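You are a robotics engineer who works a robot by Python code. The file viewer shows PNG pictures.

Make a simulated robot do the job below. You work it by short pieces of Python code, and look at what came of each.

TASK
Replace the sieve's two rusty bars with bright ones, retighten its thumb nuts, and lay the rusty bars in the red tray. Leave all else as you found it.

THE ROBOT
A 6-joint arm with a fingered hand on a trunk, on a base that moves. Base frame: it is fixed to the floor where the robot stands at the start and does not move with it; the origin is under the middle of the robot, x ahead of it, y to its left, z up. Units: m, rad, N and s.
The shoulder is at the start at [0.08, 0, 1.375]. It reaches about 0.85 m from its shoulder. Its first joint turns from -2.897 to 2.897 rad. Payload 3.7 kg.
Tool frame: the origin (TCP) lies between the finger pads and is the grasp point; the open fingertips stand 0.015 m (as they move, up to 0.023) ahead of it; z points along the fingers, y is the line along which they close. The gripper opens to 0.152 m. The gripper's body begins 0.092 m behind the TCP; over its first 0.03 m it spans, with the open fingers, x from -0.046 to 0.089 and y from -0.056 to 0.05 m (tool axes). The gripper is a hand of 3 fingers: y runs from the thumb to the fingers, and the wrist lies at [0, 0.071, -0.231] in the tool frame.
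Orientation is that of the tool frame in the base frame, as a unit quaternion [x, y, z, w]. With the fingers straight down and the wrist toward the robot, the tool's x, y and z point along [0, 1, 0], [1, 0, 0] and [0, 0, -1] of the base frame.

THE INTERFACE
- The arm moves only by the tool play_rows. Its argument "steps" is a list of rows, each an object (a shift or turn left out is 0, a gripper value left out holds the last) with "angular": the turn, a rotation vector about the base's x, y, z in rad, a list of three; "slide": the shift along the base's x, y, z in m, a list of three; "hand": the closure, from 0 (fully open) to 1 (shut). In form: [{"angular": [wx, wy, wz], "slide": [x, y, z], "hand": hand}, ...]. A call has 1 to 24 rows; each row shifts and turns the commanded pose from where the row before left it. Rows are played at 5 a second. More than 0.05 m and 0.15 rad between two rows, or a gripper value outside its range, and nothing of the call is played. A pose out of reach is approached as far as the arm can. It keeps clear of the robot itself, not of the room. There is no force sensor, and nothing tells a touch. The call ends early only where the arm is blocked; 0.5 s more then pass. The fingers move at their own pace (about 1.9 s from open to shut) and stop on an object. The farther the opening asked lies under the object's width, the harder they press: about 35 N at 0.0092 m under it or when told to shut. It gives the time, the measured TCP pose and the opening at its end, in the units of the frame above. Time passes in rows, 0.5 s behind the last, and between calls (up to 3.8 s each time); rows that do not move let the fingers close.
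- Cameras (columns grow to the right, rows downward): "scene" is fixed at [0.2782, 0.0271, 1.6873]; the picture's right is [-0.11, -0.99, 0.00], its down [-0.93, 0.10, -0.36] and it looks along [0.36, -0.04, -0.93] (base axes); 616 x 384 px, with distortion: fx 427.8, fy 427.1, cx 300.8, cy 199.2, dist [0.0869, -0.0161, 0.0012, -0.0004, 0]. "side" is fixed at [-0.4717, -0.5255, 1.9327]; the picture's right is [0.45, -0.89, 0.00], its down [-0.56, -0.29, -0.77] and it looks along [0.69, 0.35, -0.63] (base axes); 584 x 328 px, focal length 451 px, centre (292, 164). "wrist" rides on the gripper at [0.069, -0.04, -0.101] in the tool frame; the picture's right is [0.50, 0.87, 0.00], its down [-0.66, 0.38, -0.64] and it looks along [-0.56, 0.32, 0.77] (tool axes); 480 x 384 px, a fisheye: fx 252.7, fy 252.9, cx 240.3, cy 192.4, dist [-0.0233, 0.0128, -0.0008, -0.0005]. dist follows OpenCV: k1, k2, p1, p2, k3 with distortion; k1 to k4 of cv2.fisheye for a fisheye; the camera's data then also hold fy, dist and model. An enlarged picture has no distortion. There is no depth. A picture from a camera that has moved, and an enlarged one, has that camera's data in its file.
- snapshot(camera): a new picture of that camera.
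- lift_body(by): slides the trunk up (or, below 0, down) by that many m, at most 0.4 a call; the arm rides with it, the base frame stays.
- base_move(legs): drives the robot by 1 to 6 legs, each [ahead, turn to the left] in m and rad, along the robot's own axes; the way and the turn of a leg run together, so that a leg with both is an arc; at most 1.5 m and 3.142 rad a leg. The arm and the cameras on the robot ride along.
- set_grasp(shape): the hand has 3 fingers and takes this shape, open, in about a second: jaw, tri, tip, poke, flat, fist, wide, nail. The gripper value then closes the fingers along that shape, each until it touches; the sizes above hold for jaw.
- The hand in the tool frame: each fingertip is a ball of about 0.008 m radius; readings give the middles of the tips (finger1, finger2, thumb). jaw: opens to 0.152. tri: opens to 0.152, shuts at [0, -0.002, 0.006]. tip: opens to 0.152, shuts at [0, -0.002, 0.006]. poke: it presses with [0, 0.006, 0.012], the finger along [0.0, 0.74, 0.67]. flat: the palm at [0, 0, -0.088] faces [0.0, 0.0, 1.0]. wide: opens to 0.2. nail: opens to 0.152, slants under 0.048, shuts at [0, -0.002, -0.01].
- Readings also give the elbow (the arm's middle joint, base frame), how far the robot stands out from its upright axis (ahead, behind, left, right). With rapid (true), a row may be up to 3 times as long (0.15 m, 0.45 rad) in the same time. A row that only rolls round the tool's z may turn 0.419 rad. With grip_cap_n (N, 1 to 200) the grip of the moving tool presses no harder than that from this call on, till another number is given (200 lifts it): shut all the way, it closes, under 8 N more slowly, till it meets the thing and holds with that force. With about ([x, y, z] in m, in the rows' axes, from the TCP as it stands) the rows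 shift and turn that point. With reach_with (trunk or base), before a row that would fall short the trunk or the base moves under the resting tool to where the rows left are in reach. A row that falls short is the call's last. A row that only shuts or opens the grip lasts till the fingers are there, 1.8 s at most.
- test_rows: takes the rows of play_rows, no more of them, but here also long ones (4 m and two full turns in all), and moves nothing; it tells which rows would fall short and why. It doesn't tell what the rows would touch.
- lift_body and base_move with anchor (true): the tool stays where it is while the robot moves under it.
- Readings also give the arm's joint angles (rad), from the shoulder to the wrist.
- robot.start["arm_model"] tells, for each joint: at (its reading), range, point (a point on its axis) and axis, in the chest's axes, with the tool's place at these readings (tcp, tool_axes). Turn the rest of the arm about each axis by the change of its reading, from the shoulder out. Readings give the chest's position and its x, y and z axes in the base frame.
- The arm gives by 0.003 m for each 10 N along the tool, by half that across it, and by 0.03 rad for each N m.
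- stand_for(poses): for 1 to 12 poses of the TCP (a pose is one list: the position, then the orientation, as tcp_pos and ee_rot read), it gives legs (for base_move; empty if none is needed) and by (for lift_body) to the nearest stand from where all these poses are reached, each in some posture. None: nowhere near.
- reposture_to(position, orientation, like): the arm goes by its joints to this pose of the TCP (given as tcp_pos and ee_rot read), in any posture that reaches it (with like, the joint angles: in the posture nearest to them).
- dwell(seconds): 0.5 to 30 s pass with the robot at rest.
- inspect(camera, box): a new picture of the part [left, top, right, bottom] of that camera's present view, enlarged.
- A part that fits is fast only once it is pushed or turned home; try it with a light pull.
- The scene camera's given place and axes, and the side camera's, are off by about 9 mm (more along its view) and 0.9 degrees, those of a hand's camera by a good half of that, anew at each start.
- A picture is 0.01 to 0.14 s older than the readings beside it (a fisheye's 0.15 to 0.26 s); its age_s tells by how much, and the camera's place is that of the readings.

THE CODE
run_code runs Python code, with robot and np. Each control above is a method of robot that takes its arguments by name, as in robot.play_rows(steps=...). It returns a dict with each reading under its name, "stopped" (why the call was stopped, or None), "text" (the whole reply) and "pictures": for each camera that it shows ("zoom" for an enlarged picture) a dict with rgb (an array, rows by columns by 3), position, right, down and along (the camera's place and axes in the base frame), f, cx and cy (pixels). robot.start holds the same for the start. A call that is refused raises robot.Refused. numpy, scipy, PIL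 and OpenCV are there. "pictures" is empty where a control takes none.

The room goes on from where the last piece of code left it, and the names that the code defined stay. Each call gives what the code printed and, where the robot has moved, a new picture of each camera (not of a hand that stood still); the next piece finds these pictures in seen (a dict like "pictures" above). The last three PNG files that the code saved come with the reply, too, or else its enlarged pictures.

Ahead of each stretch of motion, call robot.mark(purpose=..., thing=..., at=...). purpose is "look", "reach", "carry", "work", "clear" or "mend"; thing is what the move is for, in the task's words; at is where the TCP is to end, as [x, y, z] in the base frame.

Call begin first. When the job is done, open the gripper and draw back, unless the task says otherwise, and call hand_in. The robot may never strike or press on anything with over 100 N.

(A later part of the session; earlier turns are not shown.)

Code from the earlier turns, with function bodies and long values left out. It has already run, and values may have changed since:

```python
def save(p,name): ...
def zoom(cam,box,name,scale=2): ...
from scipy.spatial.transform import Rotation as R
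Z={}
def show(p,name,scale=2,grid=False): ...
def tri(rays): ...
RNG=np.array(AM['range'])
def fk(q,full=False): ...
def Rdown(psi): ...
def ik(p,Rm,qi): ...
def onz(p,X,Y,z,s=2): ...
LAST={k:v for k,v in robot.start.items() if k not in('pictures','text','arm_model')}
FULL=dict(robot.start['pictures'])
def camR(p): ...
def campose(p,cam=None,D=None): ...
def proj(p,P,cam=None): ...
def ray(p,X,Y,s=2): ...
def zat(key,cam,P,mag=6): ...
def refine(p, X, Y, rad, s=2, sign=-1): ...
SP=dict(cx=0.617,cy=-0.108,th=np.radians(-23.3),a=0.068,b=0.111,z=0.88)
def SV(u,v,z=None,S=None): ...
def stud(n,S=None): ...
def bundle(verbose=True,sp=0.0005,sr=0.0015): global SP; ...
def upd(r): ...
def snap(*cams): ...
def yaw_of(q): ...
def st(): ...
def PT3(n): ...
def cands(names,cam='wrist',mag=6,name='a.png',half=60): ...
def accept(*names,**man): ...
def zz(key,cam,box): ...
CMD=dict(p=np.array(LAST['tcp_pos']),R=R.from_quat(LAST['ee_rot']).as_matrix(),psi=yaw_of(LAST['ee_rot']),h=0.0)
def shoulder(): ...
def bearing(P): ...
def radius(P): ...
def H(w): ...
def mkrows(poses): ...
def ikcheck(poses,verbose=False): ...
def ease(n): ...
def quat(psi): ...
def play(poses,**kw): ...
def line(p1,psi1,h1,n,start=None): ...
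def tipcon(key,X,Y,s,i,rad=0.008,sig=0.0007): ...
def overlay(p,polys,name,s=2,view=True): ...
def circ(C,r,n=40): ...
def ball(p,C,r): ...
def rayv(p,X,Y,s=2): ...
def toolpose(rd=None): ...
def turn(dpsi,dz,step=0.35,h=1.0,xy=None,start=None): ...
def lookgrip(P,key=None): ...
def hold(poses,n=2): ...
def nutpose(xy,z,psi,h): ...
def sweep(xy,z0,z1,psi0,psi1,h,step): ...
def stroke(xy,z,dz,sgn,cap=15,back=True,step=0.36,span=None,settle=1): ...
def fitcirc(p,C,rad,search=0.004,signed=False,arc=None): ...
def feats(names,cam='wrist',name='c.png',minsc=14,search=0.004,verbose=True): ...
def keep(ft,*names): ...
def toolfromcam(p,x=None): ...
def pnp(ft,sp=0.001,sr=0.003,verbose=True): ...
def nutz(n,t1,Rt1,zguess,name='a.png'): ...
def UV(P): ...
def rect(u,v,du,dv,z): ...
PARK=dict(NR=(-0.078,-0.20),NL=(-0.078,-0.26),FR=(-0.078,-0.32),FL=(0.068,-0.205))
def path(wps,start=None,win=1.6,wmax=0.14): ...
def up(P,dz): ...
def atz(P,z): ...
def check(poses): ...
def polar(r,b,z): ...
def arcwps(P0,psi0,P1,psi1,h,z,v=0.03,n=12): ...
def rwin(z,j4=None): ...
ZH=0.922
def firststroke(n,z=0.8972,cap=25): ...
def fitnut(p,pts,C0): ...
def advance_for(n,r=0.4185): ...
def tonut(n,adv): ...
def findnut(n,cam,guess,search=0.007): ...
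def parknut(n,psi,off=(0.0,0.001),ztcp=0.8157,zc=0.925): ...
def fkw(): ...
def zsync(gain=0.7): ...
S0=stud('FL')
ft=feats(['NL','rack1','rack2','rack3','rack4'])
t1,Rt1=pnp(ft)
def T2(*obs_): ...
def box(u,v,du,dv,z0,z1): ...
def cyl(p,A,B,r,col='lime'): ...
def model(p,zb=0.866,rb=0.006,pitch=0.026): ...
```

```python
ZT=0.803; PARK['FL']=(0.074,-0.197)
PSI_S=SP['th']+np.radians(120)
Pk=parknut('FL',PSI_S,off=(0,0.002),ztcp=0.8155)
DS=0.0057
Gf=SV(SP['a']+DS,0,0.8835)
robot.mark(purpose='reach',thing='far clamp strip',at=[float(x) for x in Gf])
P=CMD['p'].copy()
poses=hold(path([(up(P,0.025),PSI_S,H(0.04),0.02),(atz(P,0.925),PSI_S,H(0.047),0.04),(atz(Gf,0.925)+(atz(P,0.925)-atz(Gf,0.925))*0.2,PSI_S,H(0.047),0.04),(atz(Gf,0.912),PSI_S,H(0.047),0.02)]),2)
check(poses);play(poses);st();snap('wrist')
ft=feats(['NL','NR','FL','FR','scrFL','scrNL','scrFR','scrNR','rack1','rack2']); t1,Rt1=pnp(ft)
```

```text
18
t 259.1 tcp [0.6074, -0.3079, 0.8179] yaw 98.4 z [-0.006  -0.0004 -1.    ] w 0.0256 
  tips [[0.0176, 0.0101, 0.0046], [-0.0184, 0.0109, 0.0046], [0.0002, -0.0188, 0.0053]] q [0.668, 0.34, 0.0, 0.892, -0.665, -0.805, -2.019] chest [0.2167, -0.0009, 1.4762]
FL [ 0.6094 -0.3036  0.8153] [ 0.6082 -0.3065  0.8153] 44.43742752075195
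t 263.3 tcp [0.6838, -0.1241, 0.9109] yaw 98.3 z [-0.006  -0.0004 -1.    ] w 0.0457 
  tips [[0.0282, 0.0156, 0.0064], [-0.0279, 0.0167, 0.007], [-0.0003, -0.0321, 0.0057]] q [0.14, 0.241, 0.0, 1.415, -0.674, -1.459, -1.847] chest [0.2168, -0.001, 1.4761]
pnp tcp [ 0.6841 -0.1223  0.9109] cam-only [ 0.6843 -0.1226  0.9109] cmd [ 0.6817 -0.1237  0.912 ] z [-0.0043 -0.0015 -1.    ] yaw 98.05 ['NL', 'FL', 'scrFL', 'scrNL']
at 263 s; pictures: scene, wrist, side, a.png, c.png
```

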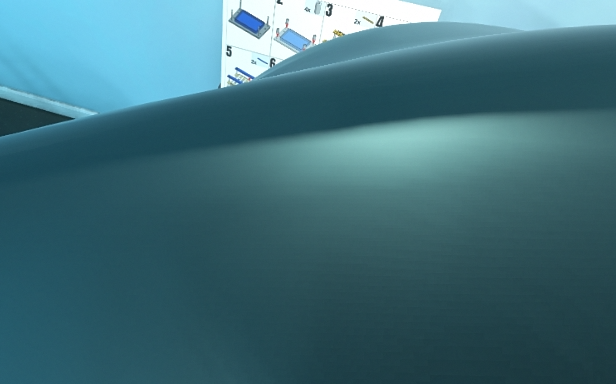

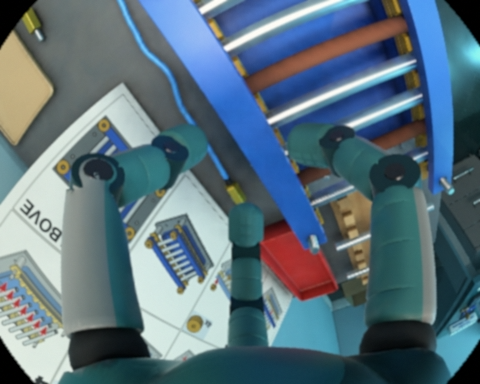

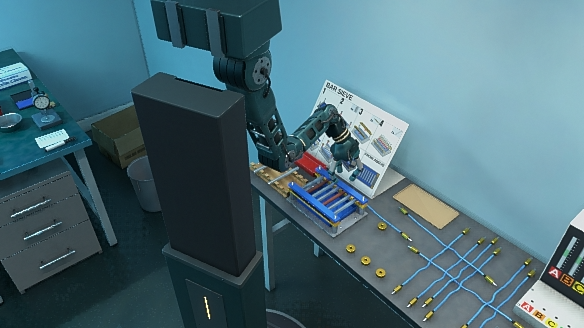

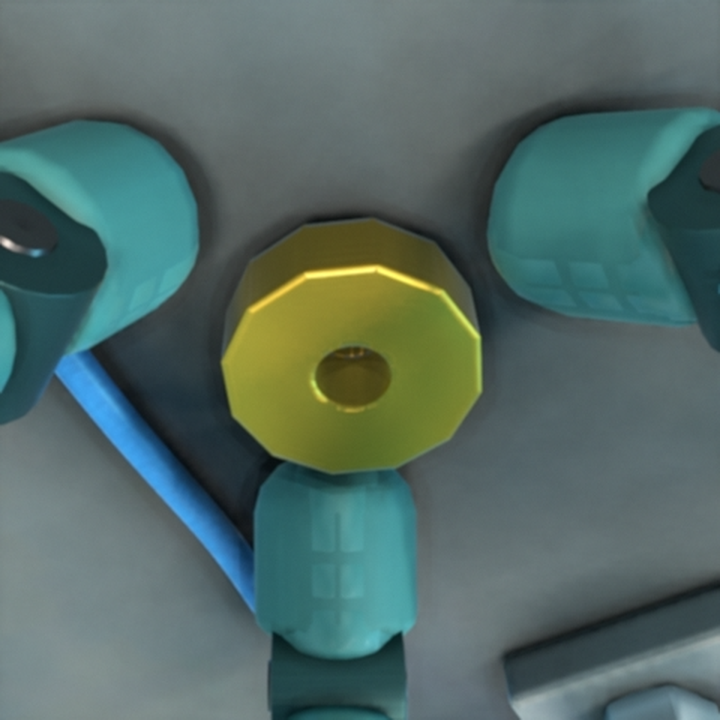

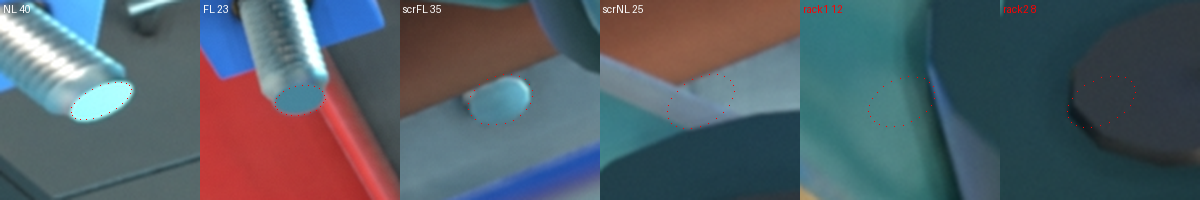

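```python
ft.pop('scrNL');t1,Rt1=pnp(ft);keep(ft)
def sync(t1,Rt1,g=1.0,gr=0.8):
    CMD['p']=CMD['p']+g*(t1-CMD['p'])
    w=R.from_matrix(Rt1@CMD['R'].T).as_rotvec();CMD['R']=R.from_rotvec(gr*w).as_matrix()@CMD['R']
    print('sync rot mrad',w*1000)
sync(t1,Rt1)
def grabstrip(G,psi,h=H(0.047),cap=15):
    poses=path([(up(G,0.010),psi,h,0.012),(G,psi,h,0.005)])+[(G,psi,h),(G,psi,1.0)]
    check(poses);play(poses,grip_cap_n=cap);st()
grabstrip(Gf,PSI_S)
snap('wrist','side');p=zz('wS','wrist',[165,110,345,254]);show(p,'a.png',2)
p=zat('dS','side',Gf,4);show(p,'b.png',2)
```

```text
pnp tcp [ 0.6842 -0.1223  0.911 ] cam-only [ 0.6843 -0.1226  0.9109] cmd [ 0.6817 -0.1237  0.912 ] z [-0.0064 -0.0023 -1.    ] yaw 98.13 ['NL', 'FL', 'scrFL']
sync rot mrad [-2.229   6.4295 12.0642]
t 265.9 tcp [0.6819, -0.1257, 0.8849] yaw 97.7 z [ 0.0061 -0.0016 -1.    ] w 0.0286 
  tips [[0.0214, 0.0136, 0.0059], [-0.0186, 0.0109, 0.0063], [0.0006, -0.0245, 0.0059]] q [0.141, 0.236, 0.0, 1.323, -0.682, -1.379, -1.773] chest [0.2175, -0.0009, 1.4761]
at 266 s; pictures: scene, wrist, side, a.png, b.png
```

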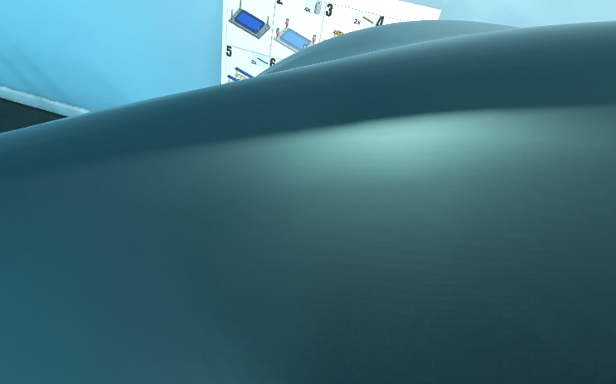

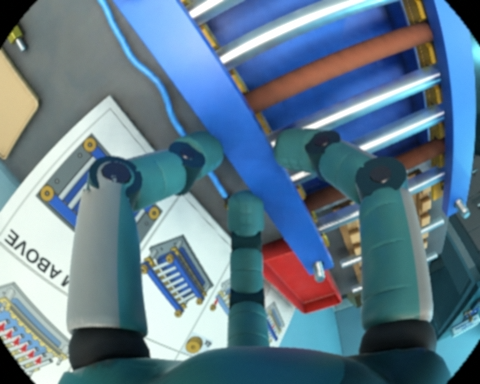

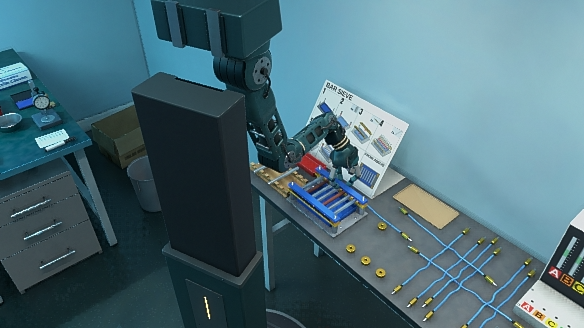

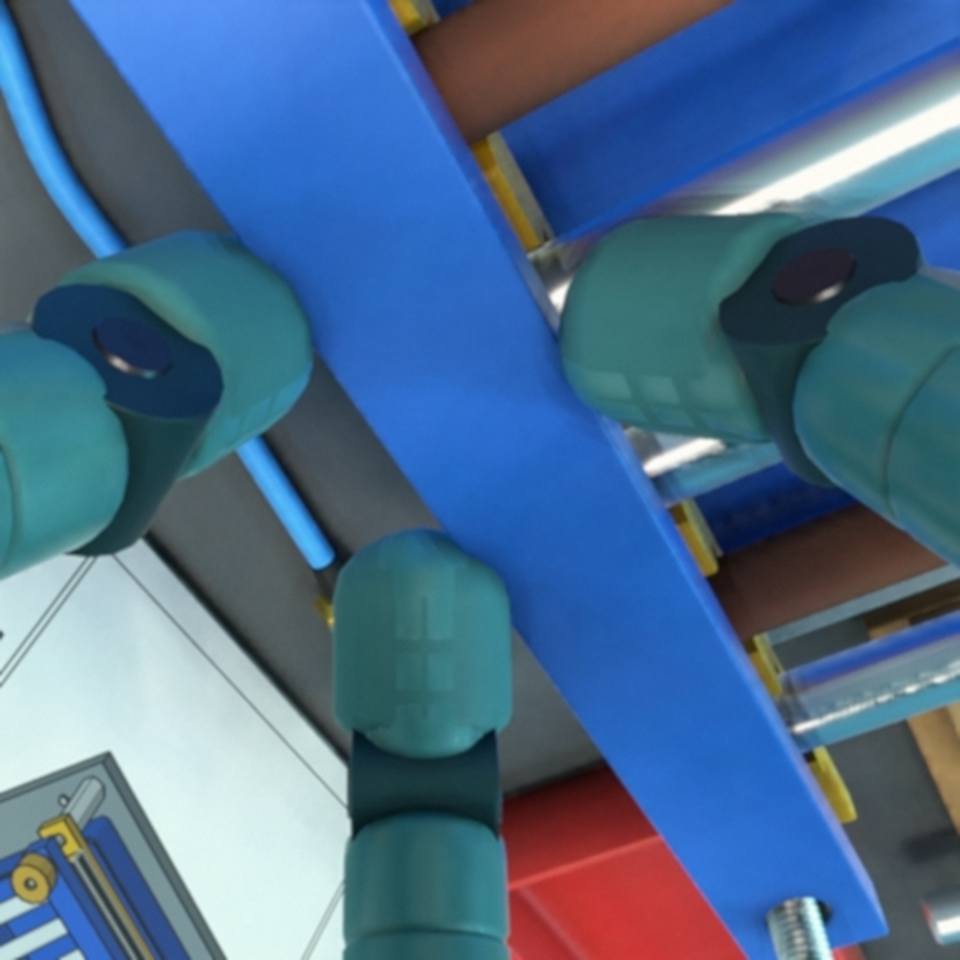

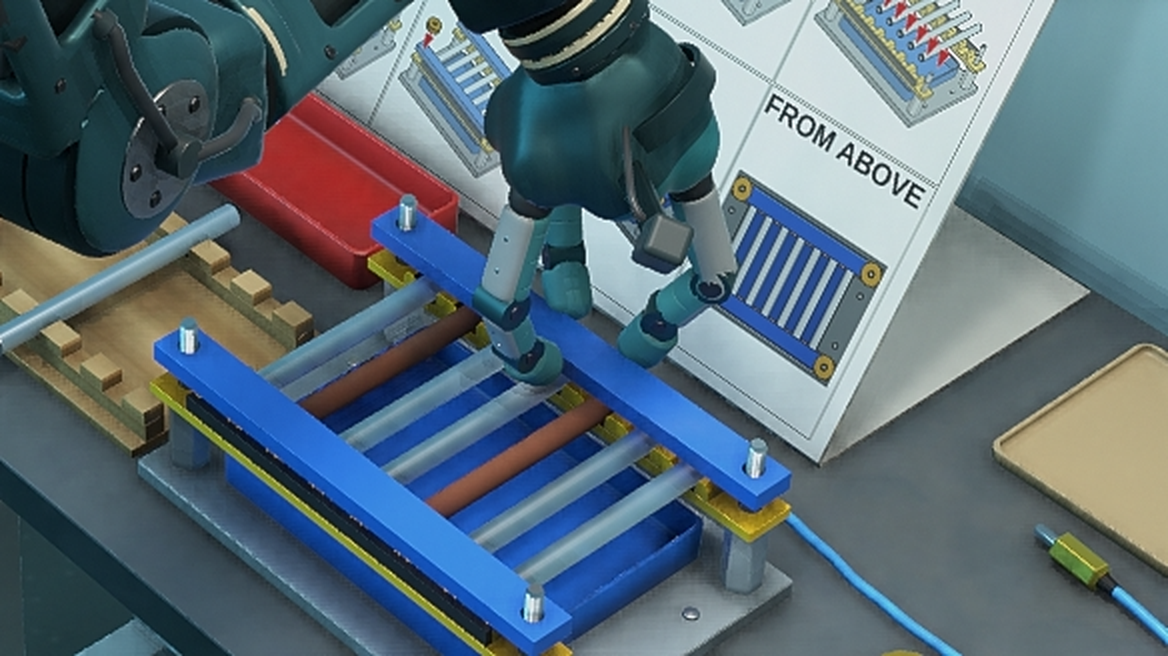

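```python
robot.mark(purpose='carry',thing='far clamp strip (set aside on the table)',at=[float(x) for x in SV(0.030+DS,-0.253,0.8165)])
play(hold([(up(Gf,d),PSI_S,1.0) for d in(0.002,0.0045,0.007)],2));st()
snap('wrist','side');p=zz('wS','wrist',[165,110,345,254]);show(p,'a.png',2)
p=zat('dS','side',Gf,5);show(p,'b.png',2.4)
```

```text
t 267.4 tcp [0.6836, -0.1237, 0.8926] yaw 97.5 z [ 0.0144 -0.0051 -0.9999] w 0.018 
  tips [[0.0191, 0.0104, 0.0059], [-0.0088, 0.0048, 0.0081], [0.0002, -0.0056, -0.0008]] q [0.141, 0.234, 0.0, 1.358, -0.681, -1.4, -1.784] chest [0.2196, -0.0007, 1.4775]
at 268 s; pictures: scene, wrist, side, a.png, b.png
```

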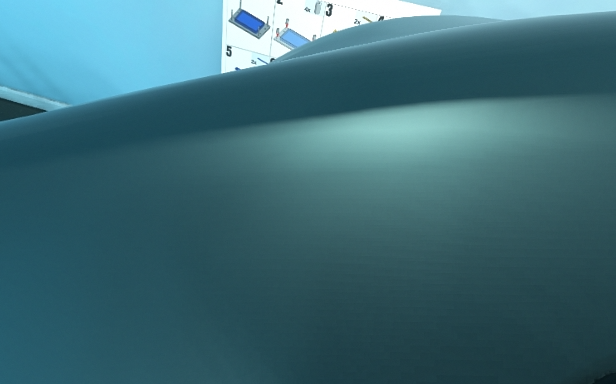

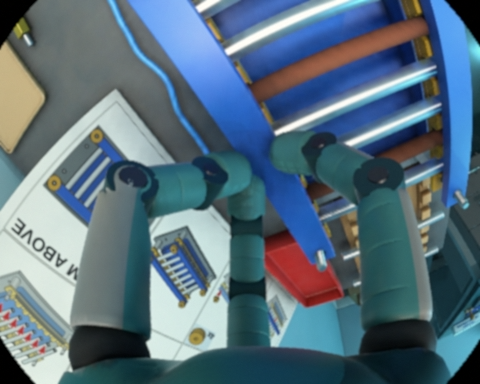

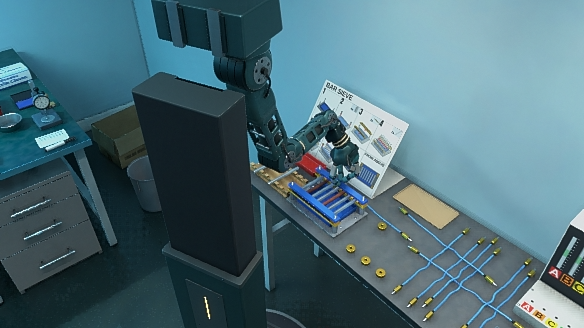

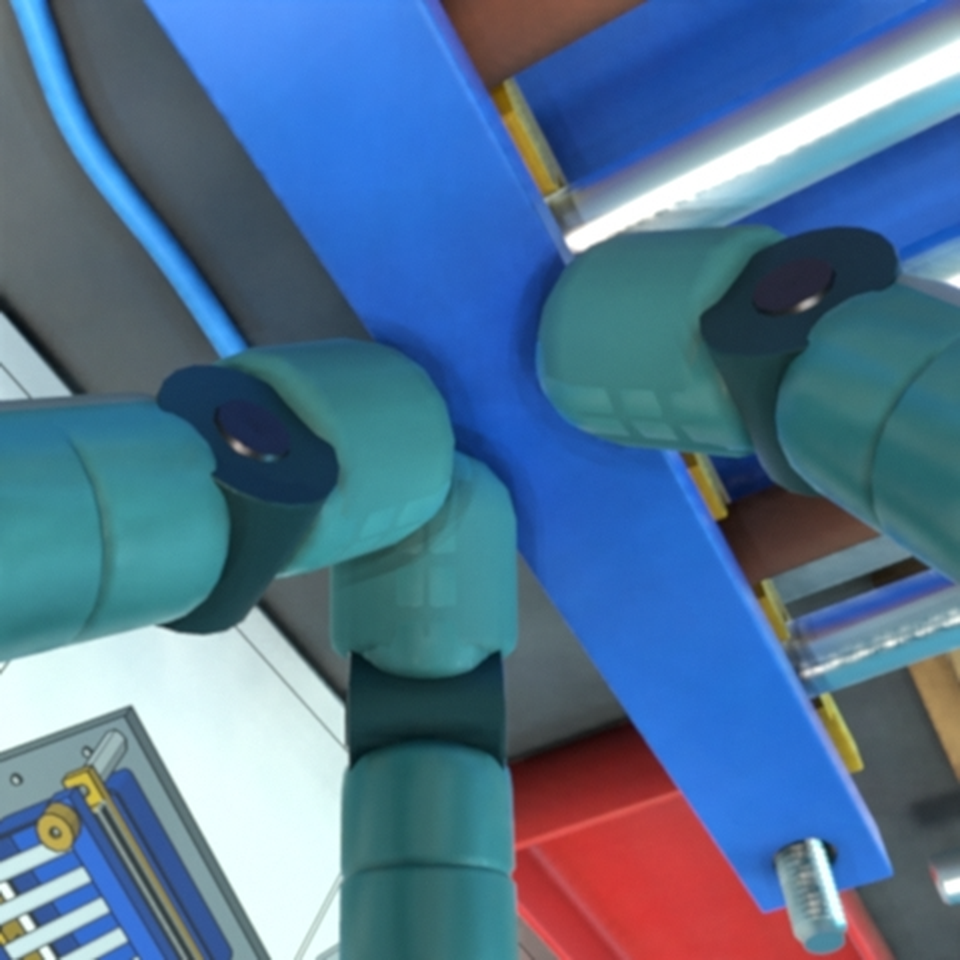

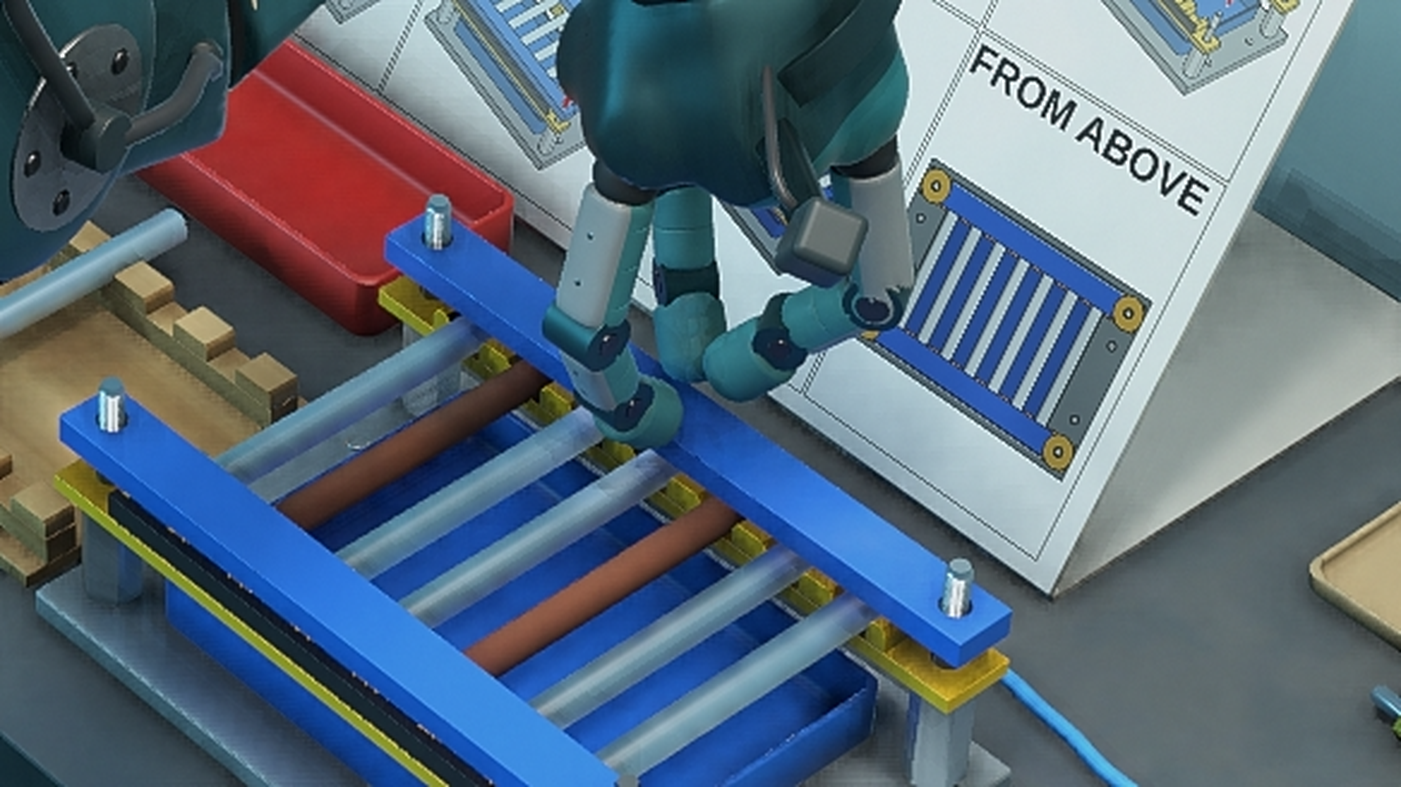

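```python
for xy in((325,665),(303,662),(328,650)): print('leg foot',onz(Z['s4'],*xy,0.0))
print(LAST['stands out'],LAST['robot x, y, heading'])
def ikat(sh,P,psi,zs=1.477,q=None):
    d=np.array(P)[:2]-sh;r=np.hypot(*d);b=np.arctan2(d[1],d[0]);rel=psi-b
    q=np.array([0,0.4,0,1.2,-0.5*np.sign(rel),-1.5,-rel*0.95])
    q,e=ik(np.array([0.08+r,0,P[2]-zs]),Rdown(rel),q)
    ok=np.all(q>=RNG[:,0]+[0,0,0,0.3,0,0.03,0.03])&np.all(q<=RNG[:,1]-[0,0,0,0,0,0,0.03])&(e<5e-4)
    return f'r={r:.3f} b={np.degrees(b):.0f} rel={np.degrees(rel):.0f} j4={q[3]:.2f} j6={q[5]:.2f} j7={q[6]:.2f} {"ok" if ok else "BAD"}'
th=SP['th'];sh=np.array([0.338,0.105])
pS=th-np.pi;pB=th+np.pi/2;pN=th-np.pi/2
for nm,P,psi,zs in(('far',SV(0.066,0,0.882),pS,1.447),('far hi',SV(0.066,0,0.925),pS,1.447),('near',SV(-0.066,0,0.882),pS,1.447),('near hi',SV(-0.066,0,0.925),pS,1.447),
  ('park1',SV(0.03,-0.253,0.815),pS,1.447),('park2',SV(-0.02,-0.253,0.815),pS,1.447),('park1 hi',SV(0.03,-0.253,0.925),pS,1.447),
  ('rusty1',SV(0,0.054,0.87),pB,1.447),('rusty1 hi',SV(0,0.054,0.92),pB,1.447),('rusty2 hi',SV(0,-0.027,0.92),pB,1.447),('tray',SV(0.115,0.245,0.82),th+np.pi,1.447),
  ('rack1',SV(-0.02,0.215,0.83),pN,1.447),('rack2',SV(-0.02,0.295,0.83),pN,1.447),('rack1 hi',SV(-0.02,0.215,0.92),pN,1.447),
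  ('new1',SV(0,0.054,0.87),pN,1.447),('new1 hi',SV(0,0.054,0.92),pN,1.447),('new2 hi',SV(0,-0.027,0.92),pN,1.447),('new2 hi max',SV(0,-0.027,0.92),pN,1.477),('new2',SV(0,-0.027,0.88),pN,1.477),
  ('rack1 B',SV(-0.02,0.215,0.83),pB,1.477),('rack2 B',SV(-0.02,0.295,0.83),pB,1.477),('rack1 B hi',SV(-0.02,0.215,0.91),pB,1.477),('rack2 B hi',SV(-0.02,0.295,0.87),pB,1.477),('mid B hi',SV(-0.0,0.13,0.915),pB,1.477)):
    print(nm,ikat(sh,P,psi,zs))
snap('side');show(FULL['side'],'a.png',2)
```

```text
leg foot [ 0.7021  0.2095 -0.    ]
leg foot [0.7102 0.2429 0.    ]
leg foot [0.7252 0.2036 0.    ]
[0.518, 0.268, 0.304, 0.304] [0.2211, 0.002, -0.002]
far r=0.407 b=-34 rel=-169 j4=1.59 j6=-1.03 j7=2.87 ok
far hi r=0.407 b=-34 rel=-169 j4=1.74 j6=-1.19 j7=2.90 ok
near r=0.279 b=-39 rel=-163 j4=1.98 j6=-1.08 j7=2.71 ok
near hi r=0.279 b=-39 rel=-163 j4=2.13 j6=-1.24 j7=2.76 ok
park1 r=0.492 b=-65 rel=-138 j4=0.59 j6=-0.81 j7=1.87 ok
park2 r=0.457 b=-69 rel=-133 j4=0.89 j6=-0.97 j7=1.90 ok
park1 hi r=0.492 b=-65 rel=-138 j4=1.26 j6=-1.25 j7=2.24 ok
rusty1 r=0.334 b=-27 rel=94 j4=1.55 j6=-1.73 j7=-1.53 ok
rusty1 hi r=0.334 b=-27 rel=94 j4=1.73 j6=-1.87 j7=-1.65 ok
rusty2 hi r=0.350 b=-40 rel=108 j4=1.73 j6=-1.72 j7=-1.83 ok
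tray r=0.478 b=-2 rel=160 j4=0.92 j6=-0.72 j7=-2.50 ok
rack1 r=0.342 b=1 rel=-113 j4=1.44 j6=-1.40 j7=1.69 ok
rack2 r=0.380 b=12 rel=-125 j4=1.34 j6=-1.24 j7=1.86 ok
rack1 hi r=0.342 b=1 rel=-113 j4=1.79 j6=-1.67 j7=1.91 ok
new1 r=0.334 b=-27 rel=-86 j4=1.51 j6=-1.81 j7=1.41 ok
new1 hi r=0.334 b=-27 rel=-86 j4=1.69 j6=-1.96 j7=1.54 ok
new2 hi r=0.350 b=-40 rel=-72 j4=1.57 j6=-2.06 j7=1.34 BAD
new2 hi max r=0.350 b=-40 rel=-72 j4=1.46 j6=-1.97 j7=1.26 ok
new2 r=0.350 b=-40 rel=-72 j4=1.29 j6=-1.85 j7=1.16 ok
rack1 B r=0.342 b=1 rel=67 j4=1.03 j6=-1.72 j7=-0.96 ok
rack2 B r=0.380 b=12 rel=55 j4=0.64 j6=-1.66 j7=-0.75 ok
rack1 B hi r=0.342 b=1 rel=67 j4=1.43 j6=-2.00 j7=-1.16 BAD
rack2 B hi r=0.380 b=12 rel=55 j4=0.97 j6=-1.87 j7=-0.86 ok
mid B hi r=0.337 b=-14 rel=81 j4=1.54 j6=-1.89 j7=-1.38 ok
at 270 s; pictures: a.png
```

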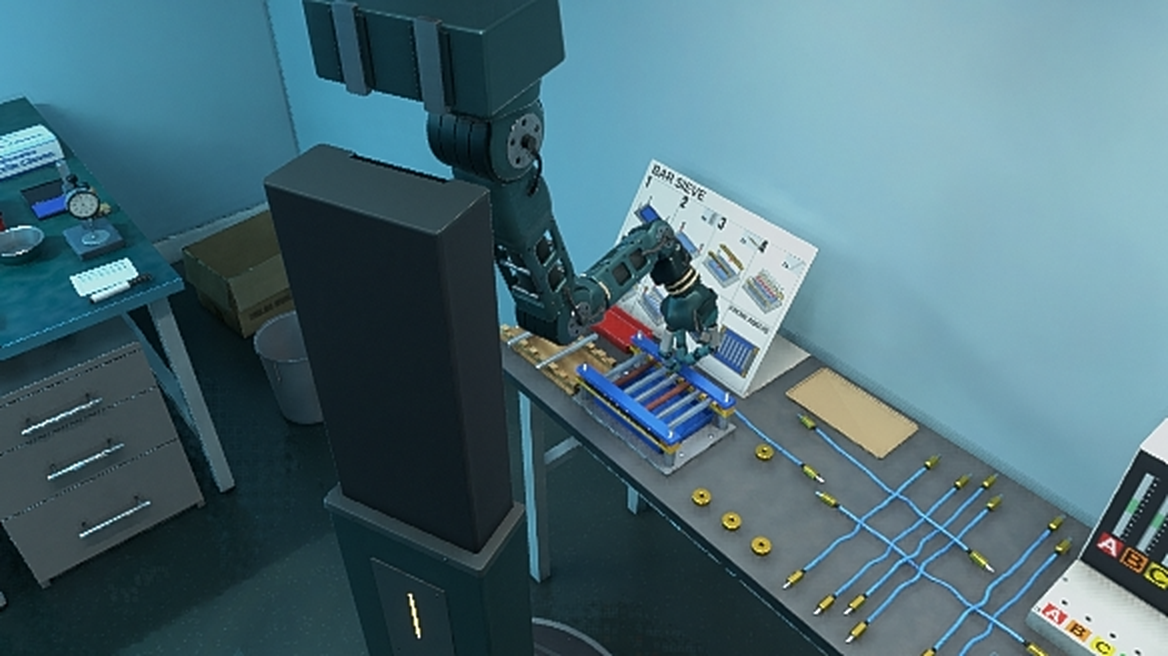

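```python
Gf=SV(SP['a']-DS,0,0.882)
robot.mark(purpose='mend',thing='far clamp strip (grip anew, thumb against fingers)',at=[float(x) for x in Gf])
P=CMD['p'].copy()
poses=path([(up(P,0.008),PSI_S,H(0.03),0.006),(atz(P,ZH),PSI_S-0.3,H(0.047),0.015)])
check(poses);play(poses);st()
c=np.array(LAST['chest position'])[:2];d=np.array([0.338,0.106])-c;al=np.arctan2(d[1],d[0]);L=np.hypot(*d)-0.08;print(al,L)
r=upd(robot.base_move(legs=[[0,float(al)],[float(L),0]],anchor=True));print(r['text'])
upd(robot.dwell(seconds=0.5));st();print(shoulder(),np.degrees(bearing(Gf)),radius(Gf))
snap('wrist');ft=feats(['NL','NR','FL','FR','scrFL','scrNL','scrFR','scrNR','rack1','rack2']); t1,Rt1=pnp(ft)
```

```text
t 272.0 tcp [0.6787, -0.1252, 0.923] yaw 80.6 z [ 0.0017 -0.0041 -1.    ] w 0.0463 
  tips [[0.0266, 0.0157, 0.0066], [-0.0271, 0.0156, 0.0053], [-0.0003, -0.0317, 0.0059]] q [0.138, 0.293, 0.0, 1.382, -0.705, -1.669, -1.616] chest [0.217, -0.0015, 1.4773]
0.7263857988710375 0.08185564556109869
time: 280.1
tcp_pos: [0.6794, -0.1243, 0.9227]
ee_rot: [0.079, 0.997, 0.0, 0.001]
gripper_width: 0.0468
shape: jaw
fingertips: [[0.0266, 0.0157, 0.0066], [-0.0271, 0.0156, 0.0053], [-0.0003, -0.0317, 0.0059]]
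joint angles: [1.159, 0.264, 0.0, 1.428, -0.668, -1.487, -1.859]
elbow: [0.45, 0.0551, 1.1573]
trunk travel left (down, up): [-0.837, 0.003]
robot x, y, heading: [0.2814, 0.0543, 0.721]
stands out: [0.296, 0.268, 0.304, 0.454]
chest position: [0.2798, 0.0548, 1.4776]
chest axes: [[0.7489, 0.6626, -0.0008], [-0.6626, 0.7489, 0.0001], [0.0006, 0.0005, 1.0]]
t 280.6 tcp [0.6791, -0.1245, 0.9227] yaw 80.9 z [ 0.002  -0.0002 -1.    ] w 0.0468 
  tips [[0.0266, 0.0157, 0.0066], [-0.0271, 0.0156, 0.0053], [-0.0003, -0.0317, 0.0059]] q [1.157, 0.264, 0.0, 1.426, -0.668, -1.487, -1.857] chest [0.2791, 0.0534, 1.4769]
[0.339  0.1064 1.4769] -34.19917249871497 0.40161807820851486
pnp tcp [ 0.6806 -0.1251  0.9221] cam-only [ 0.6812 -0.1244  0.9229] cmd [ 0.6817 -0.1237  0.922 ] z [ 0.0024  0.0062 -1.    ] yaw 80.92 ['NL', 'FL', 'FR', 'scrNL', 'rack1', 'rack2']
at 281 s; pictures: scene, wrist, side, c.png
```

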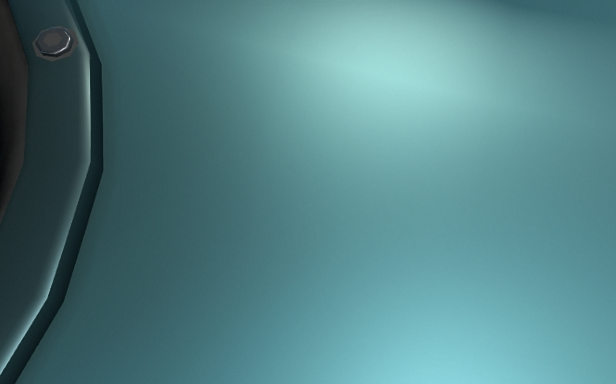

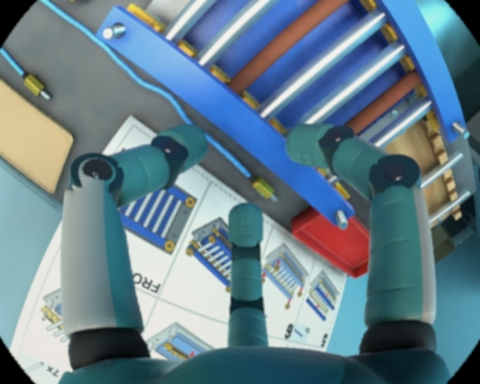

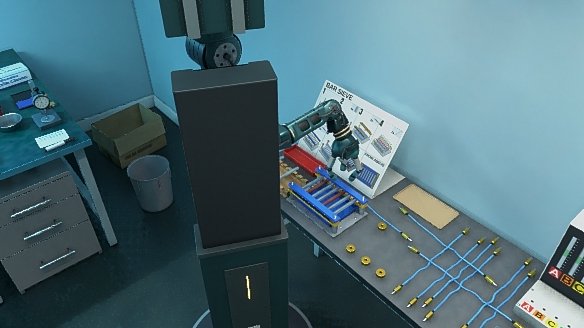

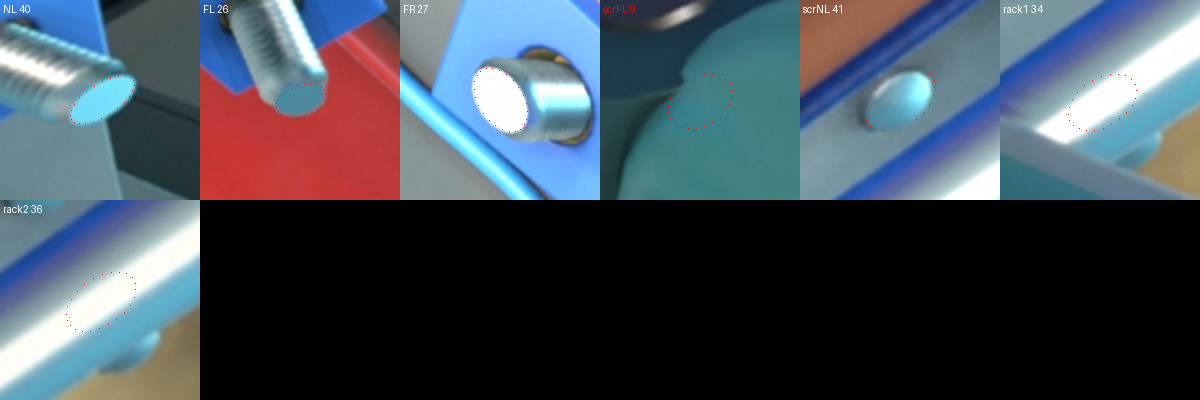

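```python
ft={k:ft[k] for k in('NL','FL','FR','scrNL')};t1,Rt1=pnp(ft);keep(ft);sync(t1,Rt1);CMD['psi']=yaw_of(R.from_matrix(CMD['R']).as_quat())
PSI_S=SP['th']-np.pi
P=CMD['p'].copy();E=atz(Gf,ZH)
W=arcwps(P,CMD['psi'],E,PSI_S,H(0.036),ZH,n=16)
poses=hold(path(W,wmax=0.24)[:],0);print(len(poses));check(poses)
r=upd(robot.set_grasp(shape='nail'));CMD['h']=0;st()
poses=[(p,ps,H(0.036)) for p,ps,h in poses]
play(poses,rapid=True);upd(robot.dwell(seconds=0.5));st()
snap('wrist','side');p=zz('wN','wrist',[135,100,355,276]);show(p,'a.png',2.2)
p=zat('dN','side',atz(Gf,0.915),6);show(p,'b.png',2.4)
```

```text
pnp tcp [ 0.6805 -0.1246  0.9223] cam-only [ 0.6812 -0.1244  0.9229] cmd [ 0.6817 -0.1237  0.922 ] z [ 0.0005  0.     -1.    ] yaw 80.89 ['NL', 'FL', 'FR', 'scrNL']
sync rot mrad [ 0.0187 -0.5277 11.1467]
23
t 281.5 tcp [0.679, -0.1248, 0.9228] yaw 80.9 z [ 0.002  -0.0002 -1.    ] w 0.1442 
  tips [[0.0716, 0.041, 0.0065], [-0.0722, 0.0407, 0.0074], [0.0007, -0.0836, 0.0074]] q [1.157, 0.264, 0.0, 1.426, -0.668, -1.487, -1.857] chest [0.2788, 0.053, 1.4769]
t 287.2 tcp [0.6695, -0.1198, 0.9215] yaw 157.6 z [ 0.0017  0.0011 -1.    ] w 0.0362 
  tips [[0.0231, 0.0129, -0.0101], [-0.0228, 0.0128, -0.0098], [-0.0003, -0.026, -0.0094]] q [1.37, 0.096, 0.0, 1.655, 0.185, -1.077, 2.857] chest [0.2789, 0.0531, 1.4769]
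at 287 s; pictures: scene, wrist, side, a.png, b.png
```

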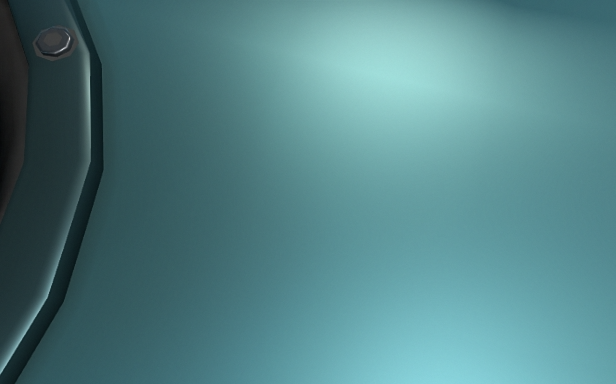

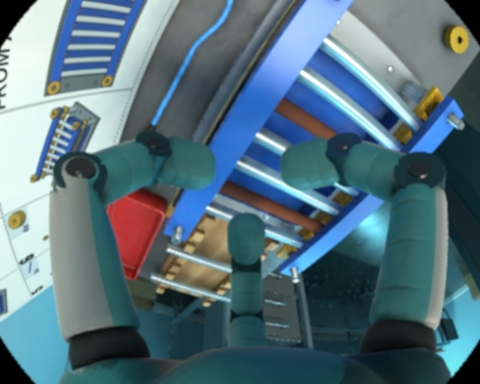

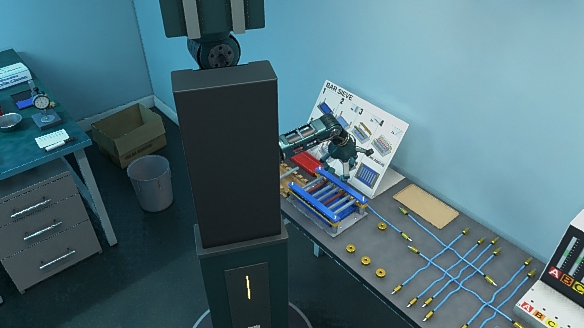

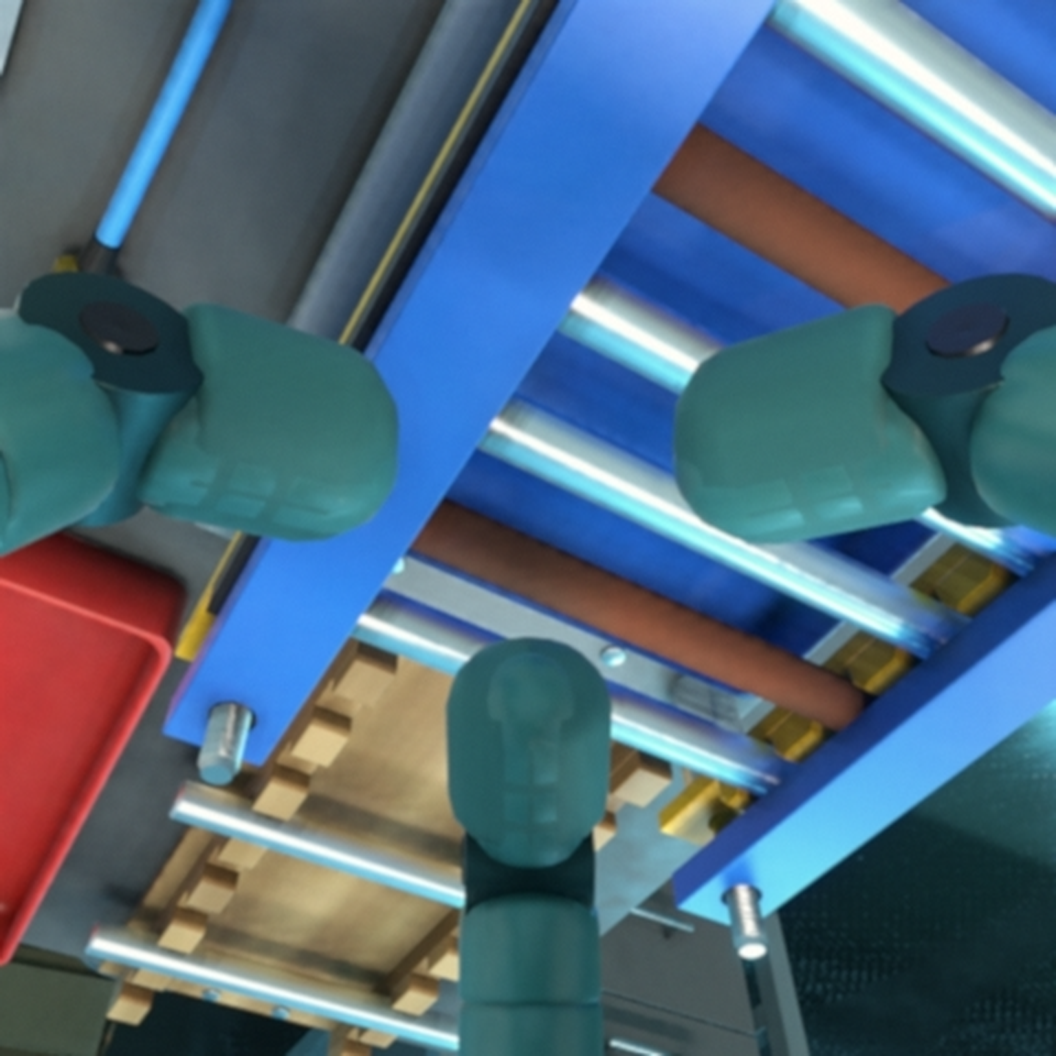

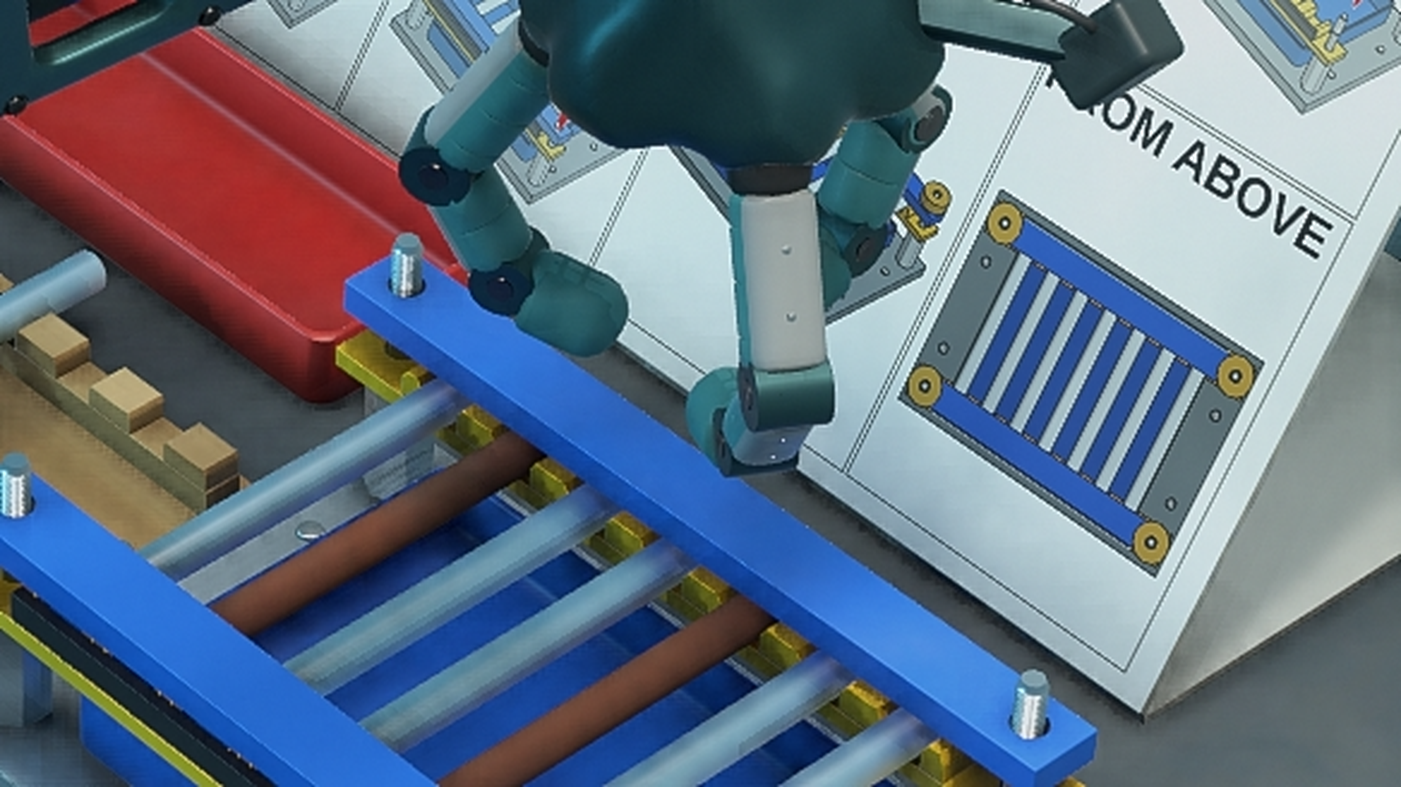

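```python
ft=feats(['NL','NR','FL','scrNR','scrFL']); t1,Rt1=pnp(ft); sync(t1,Rt1)
Gf=SV(SP['a']-0.0068,0,0.8700);HS=H(0.046)
play([(atz(Gf,ZH),PSI_S,HS)])
upd(robot.lift_body(by=-0.03));CMD['p']=up(CMD['p'],-0.03);st()
poses=hold(path([(up(Gf,0.008),PSI_S,HS,0.008),(Gf,PSI_S,HS,0.003)]),2);check(poses);play(poses);st()
snap('wrist','side');ft=feats(['NL','NR','FL','scrNR','scrFL']); t1,Rt1=pnp(ft)
p=zz('wN','wrist',[135,100,355,276]);show(p,'a.png',2.2)
p=zat('dN','side',atz(Gf,0.88),6);show(p,'b.png',2.4)
```

```text
pnp tcp [ 0.6706 -0.1189  0.9225] cam-only [ 0.6703 -0.1183  0.9227] cmd [ 0.6712 -0.1193  0.922 ] z [ 0.0008  0.0014 -1.    ] yaw 157.4 ['NL', 'NR', 'FL', 'scrNR', 'scrFL']
sync rot mrad [ 1.4417 -0.7699 -0.6135]
t 288.8 tcp [0.6694, -0.1204, 0.892] yaw 157.6 z [ 0.0017  0.0011 -1.    ] w 0.0477 
  tips [[0.0266, 0.0159, -0.0104], [-0.027, 0.0154, -0.0099], [-0.0002, -0.0312, -0.01]] q [1.37, 0.098, 0.0, 1.651, 0.187, -1.073, 2.857] chest [0.2782, 0.0548, 1.4477]
t 290.6 tcp [0.6687, -0.1187, 0.8697] yaw 157.6 z [ 0.0017  0.0011 -1.    ] w 0.0477 
  tips [[0.0266, 0.0159, -0.0104], [-0.027, 0.0154, -0.0099], [-0.0002, -0.0312, -0.01]] q [1.368, 0.096, 0.0, 1.573, 0.194, -0.995, 2.84] chest [0.2783, 0.0548, 1.4478]
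pnp tcp [ 0.6705 -0.1181  0.8703] cam-only [ 0.6697 -0.1178  0.8693] cmd [ 0.6702 -0.1189  0.87  ] z [ 0.0006  0.0027 -1.    ] yaw 157.52 ['NL', 'FL', 'scrNR']
at 291 s; pictures: scene, wrist, side, c.png, a.png, b.png
```

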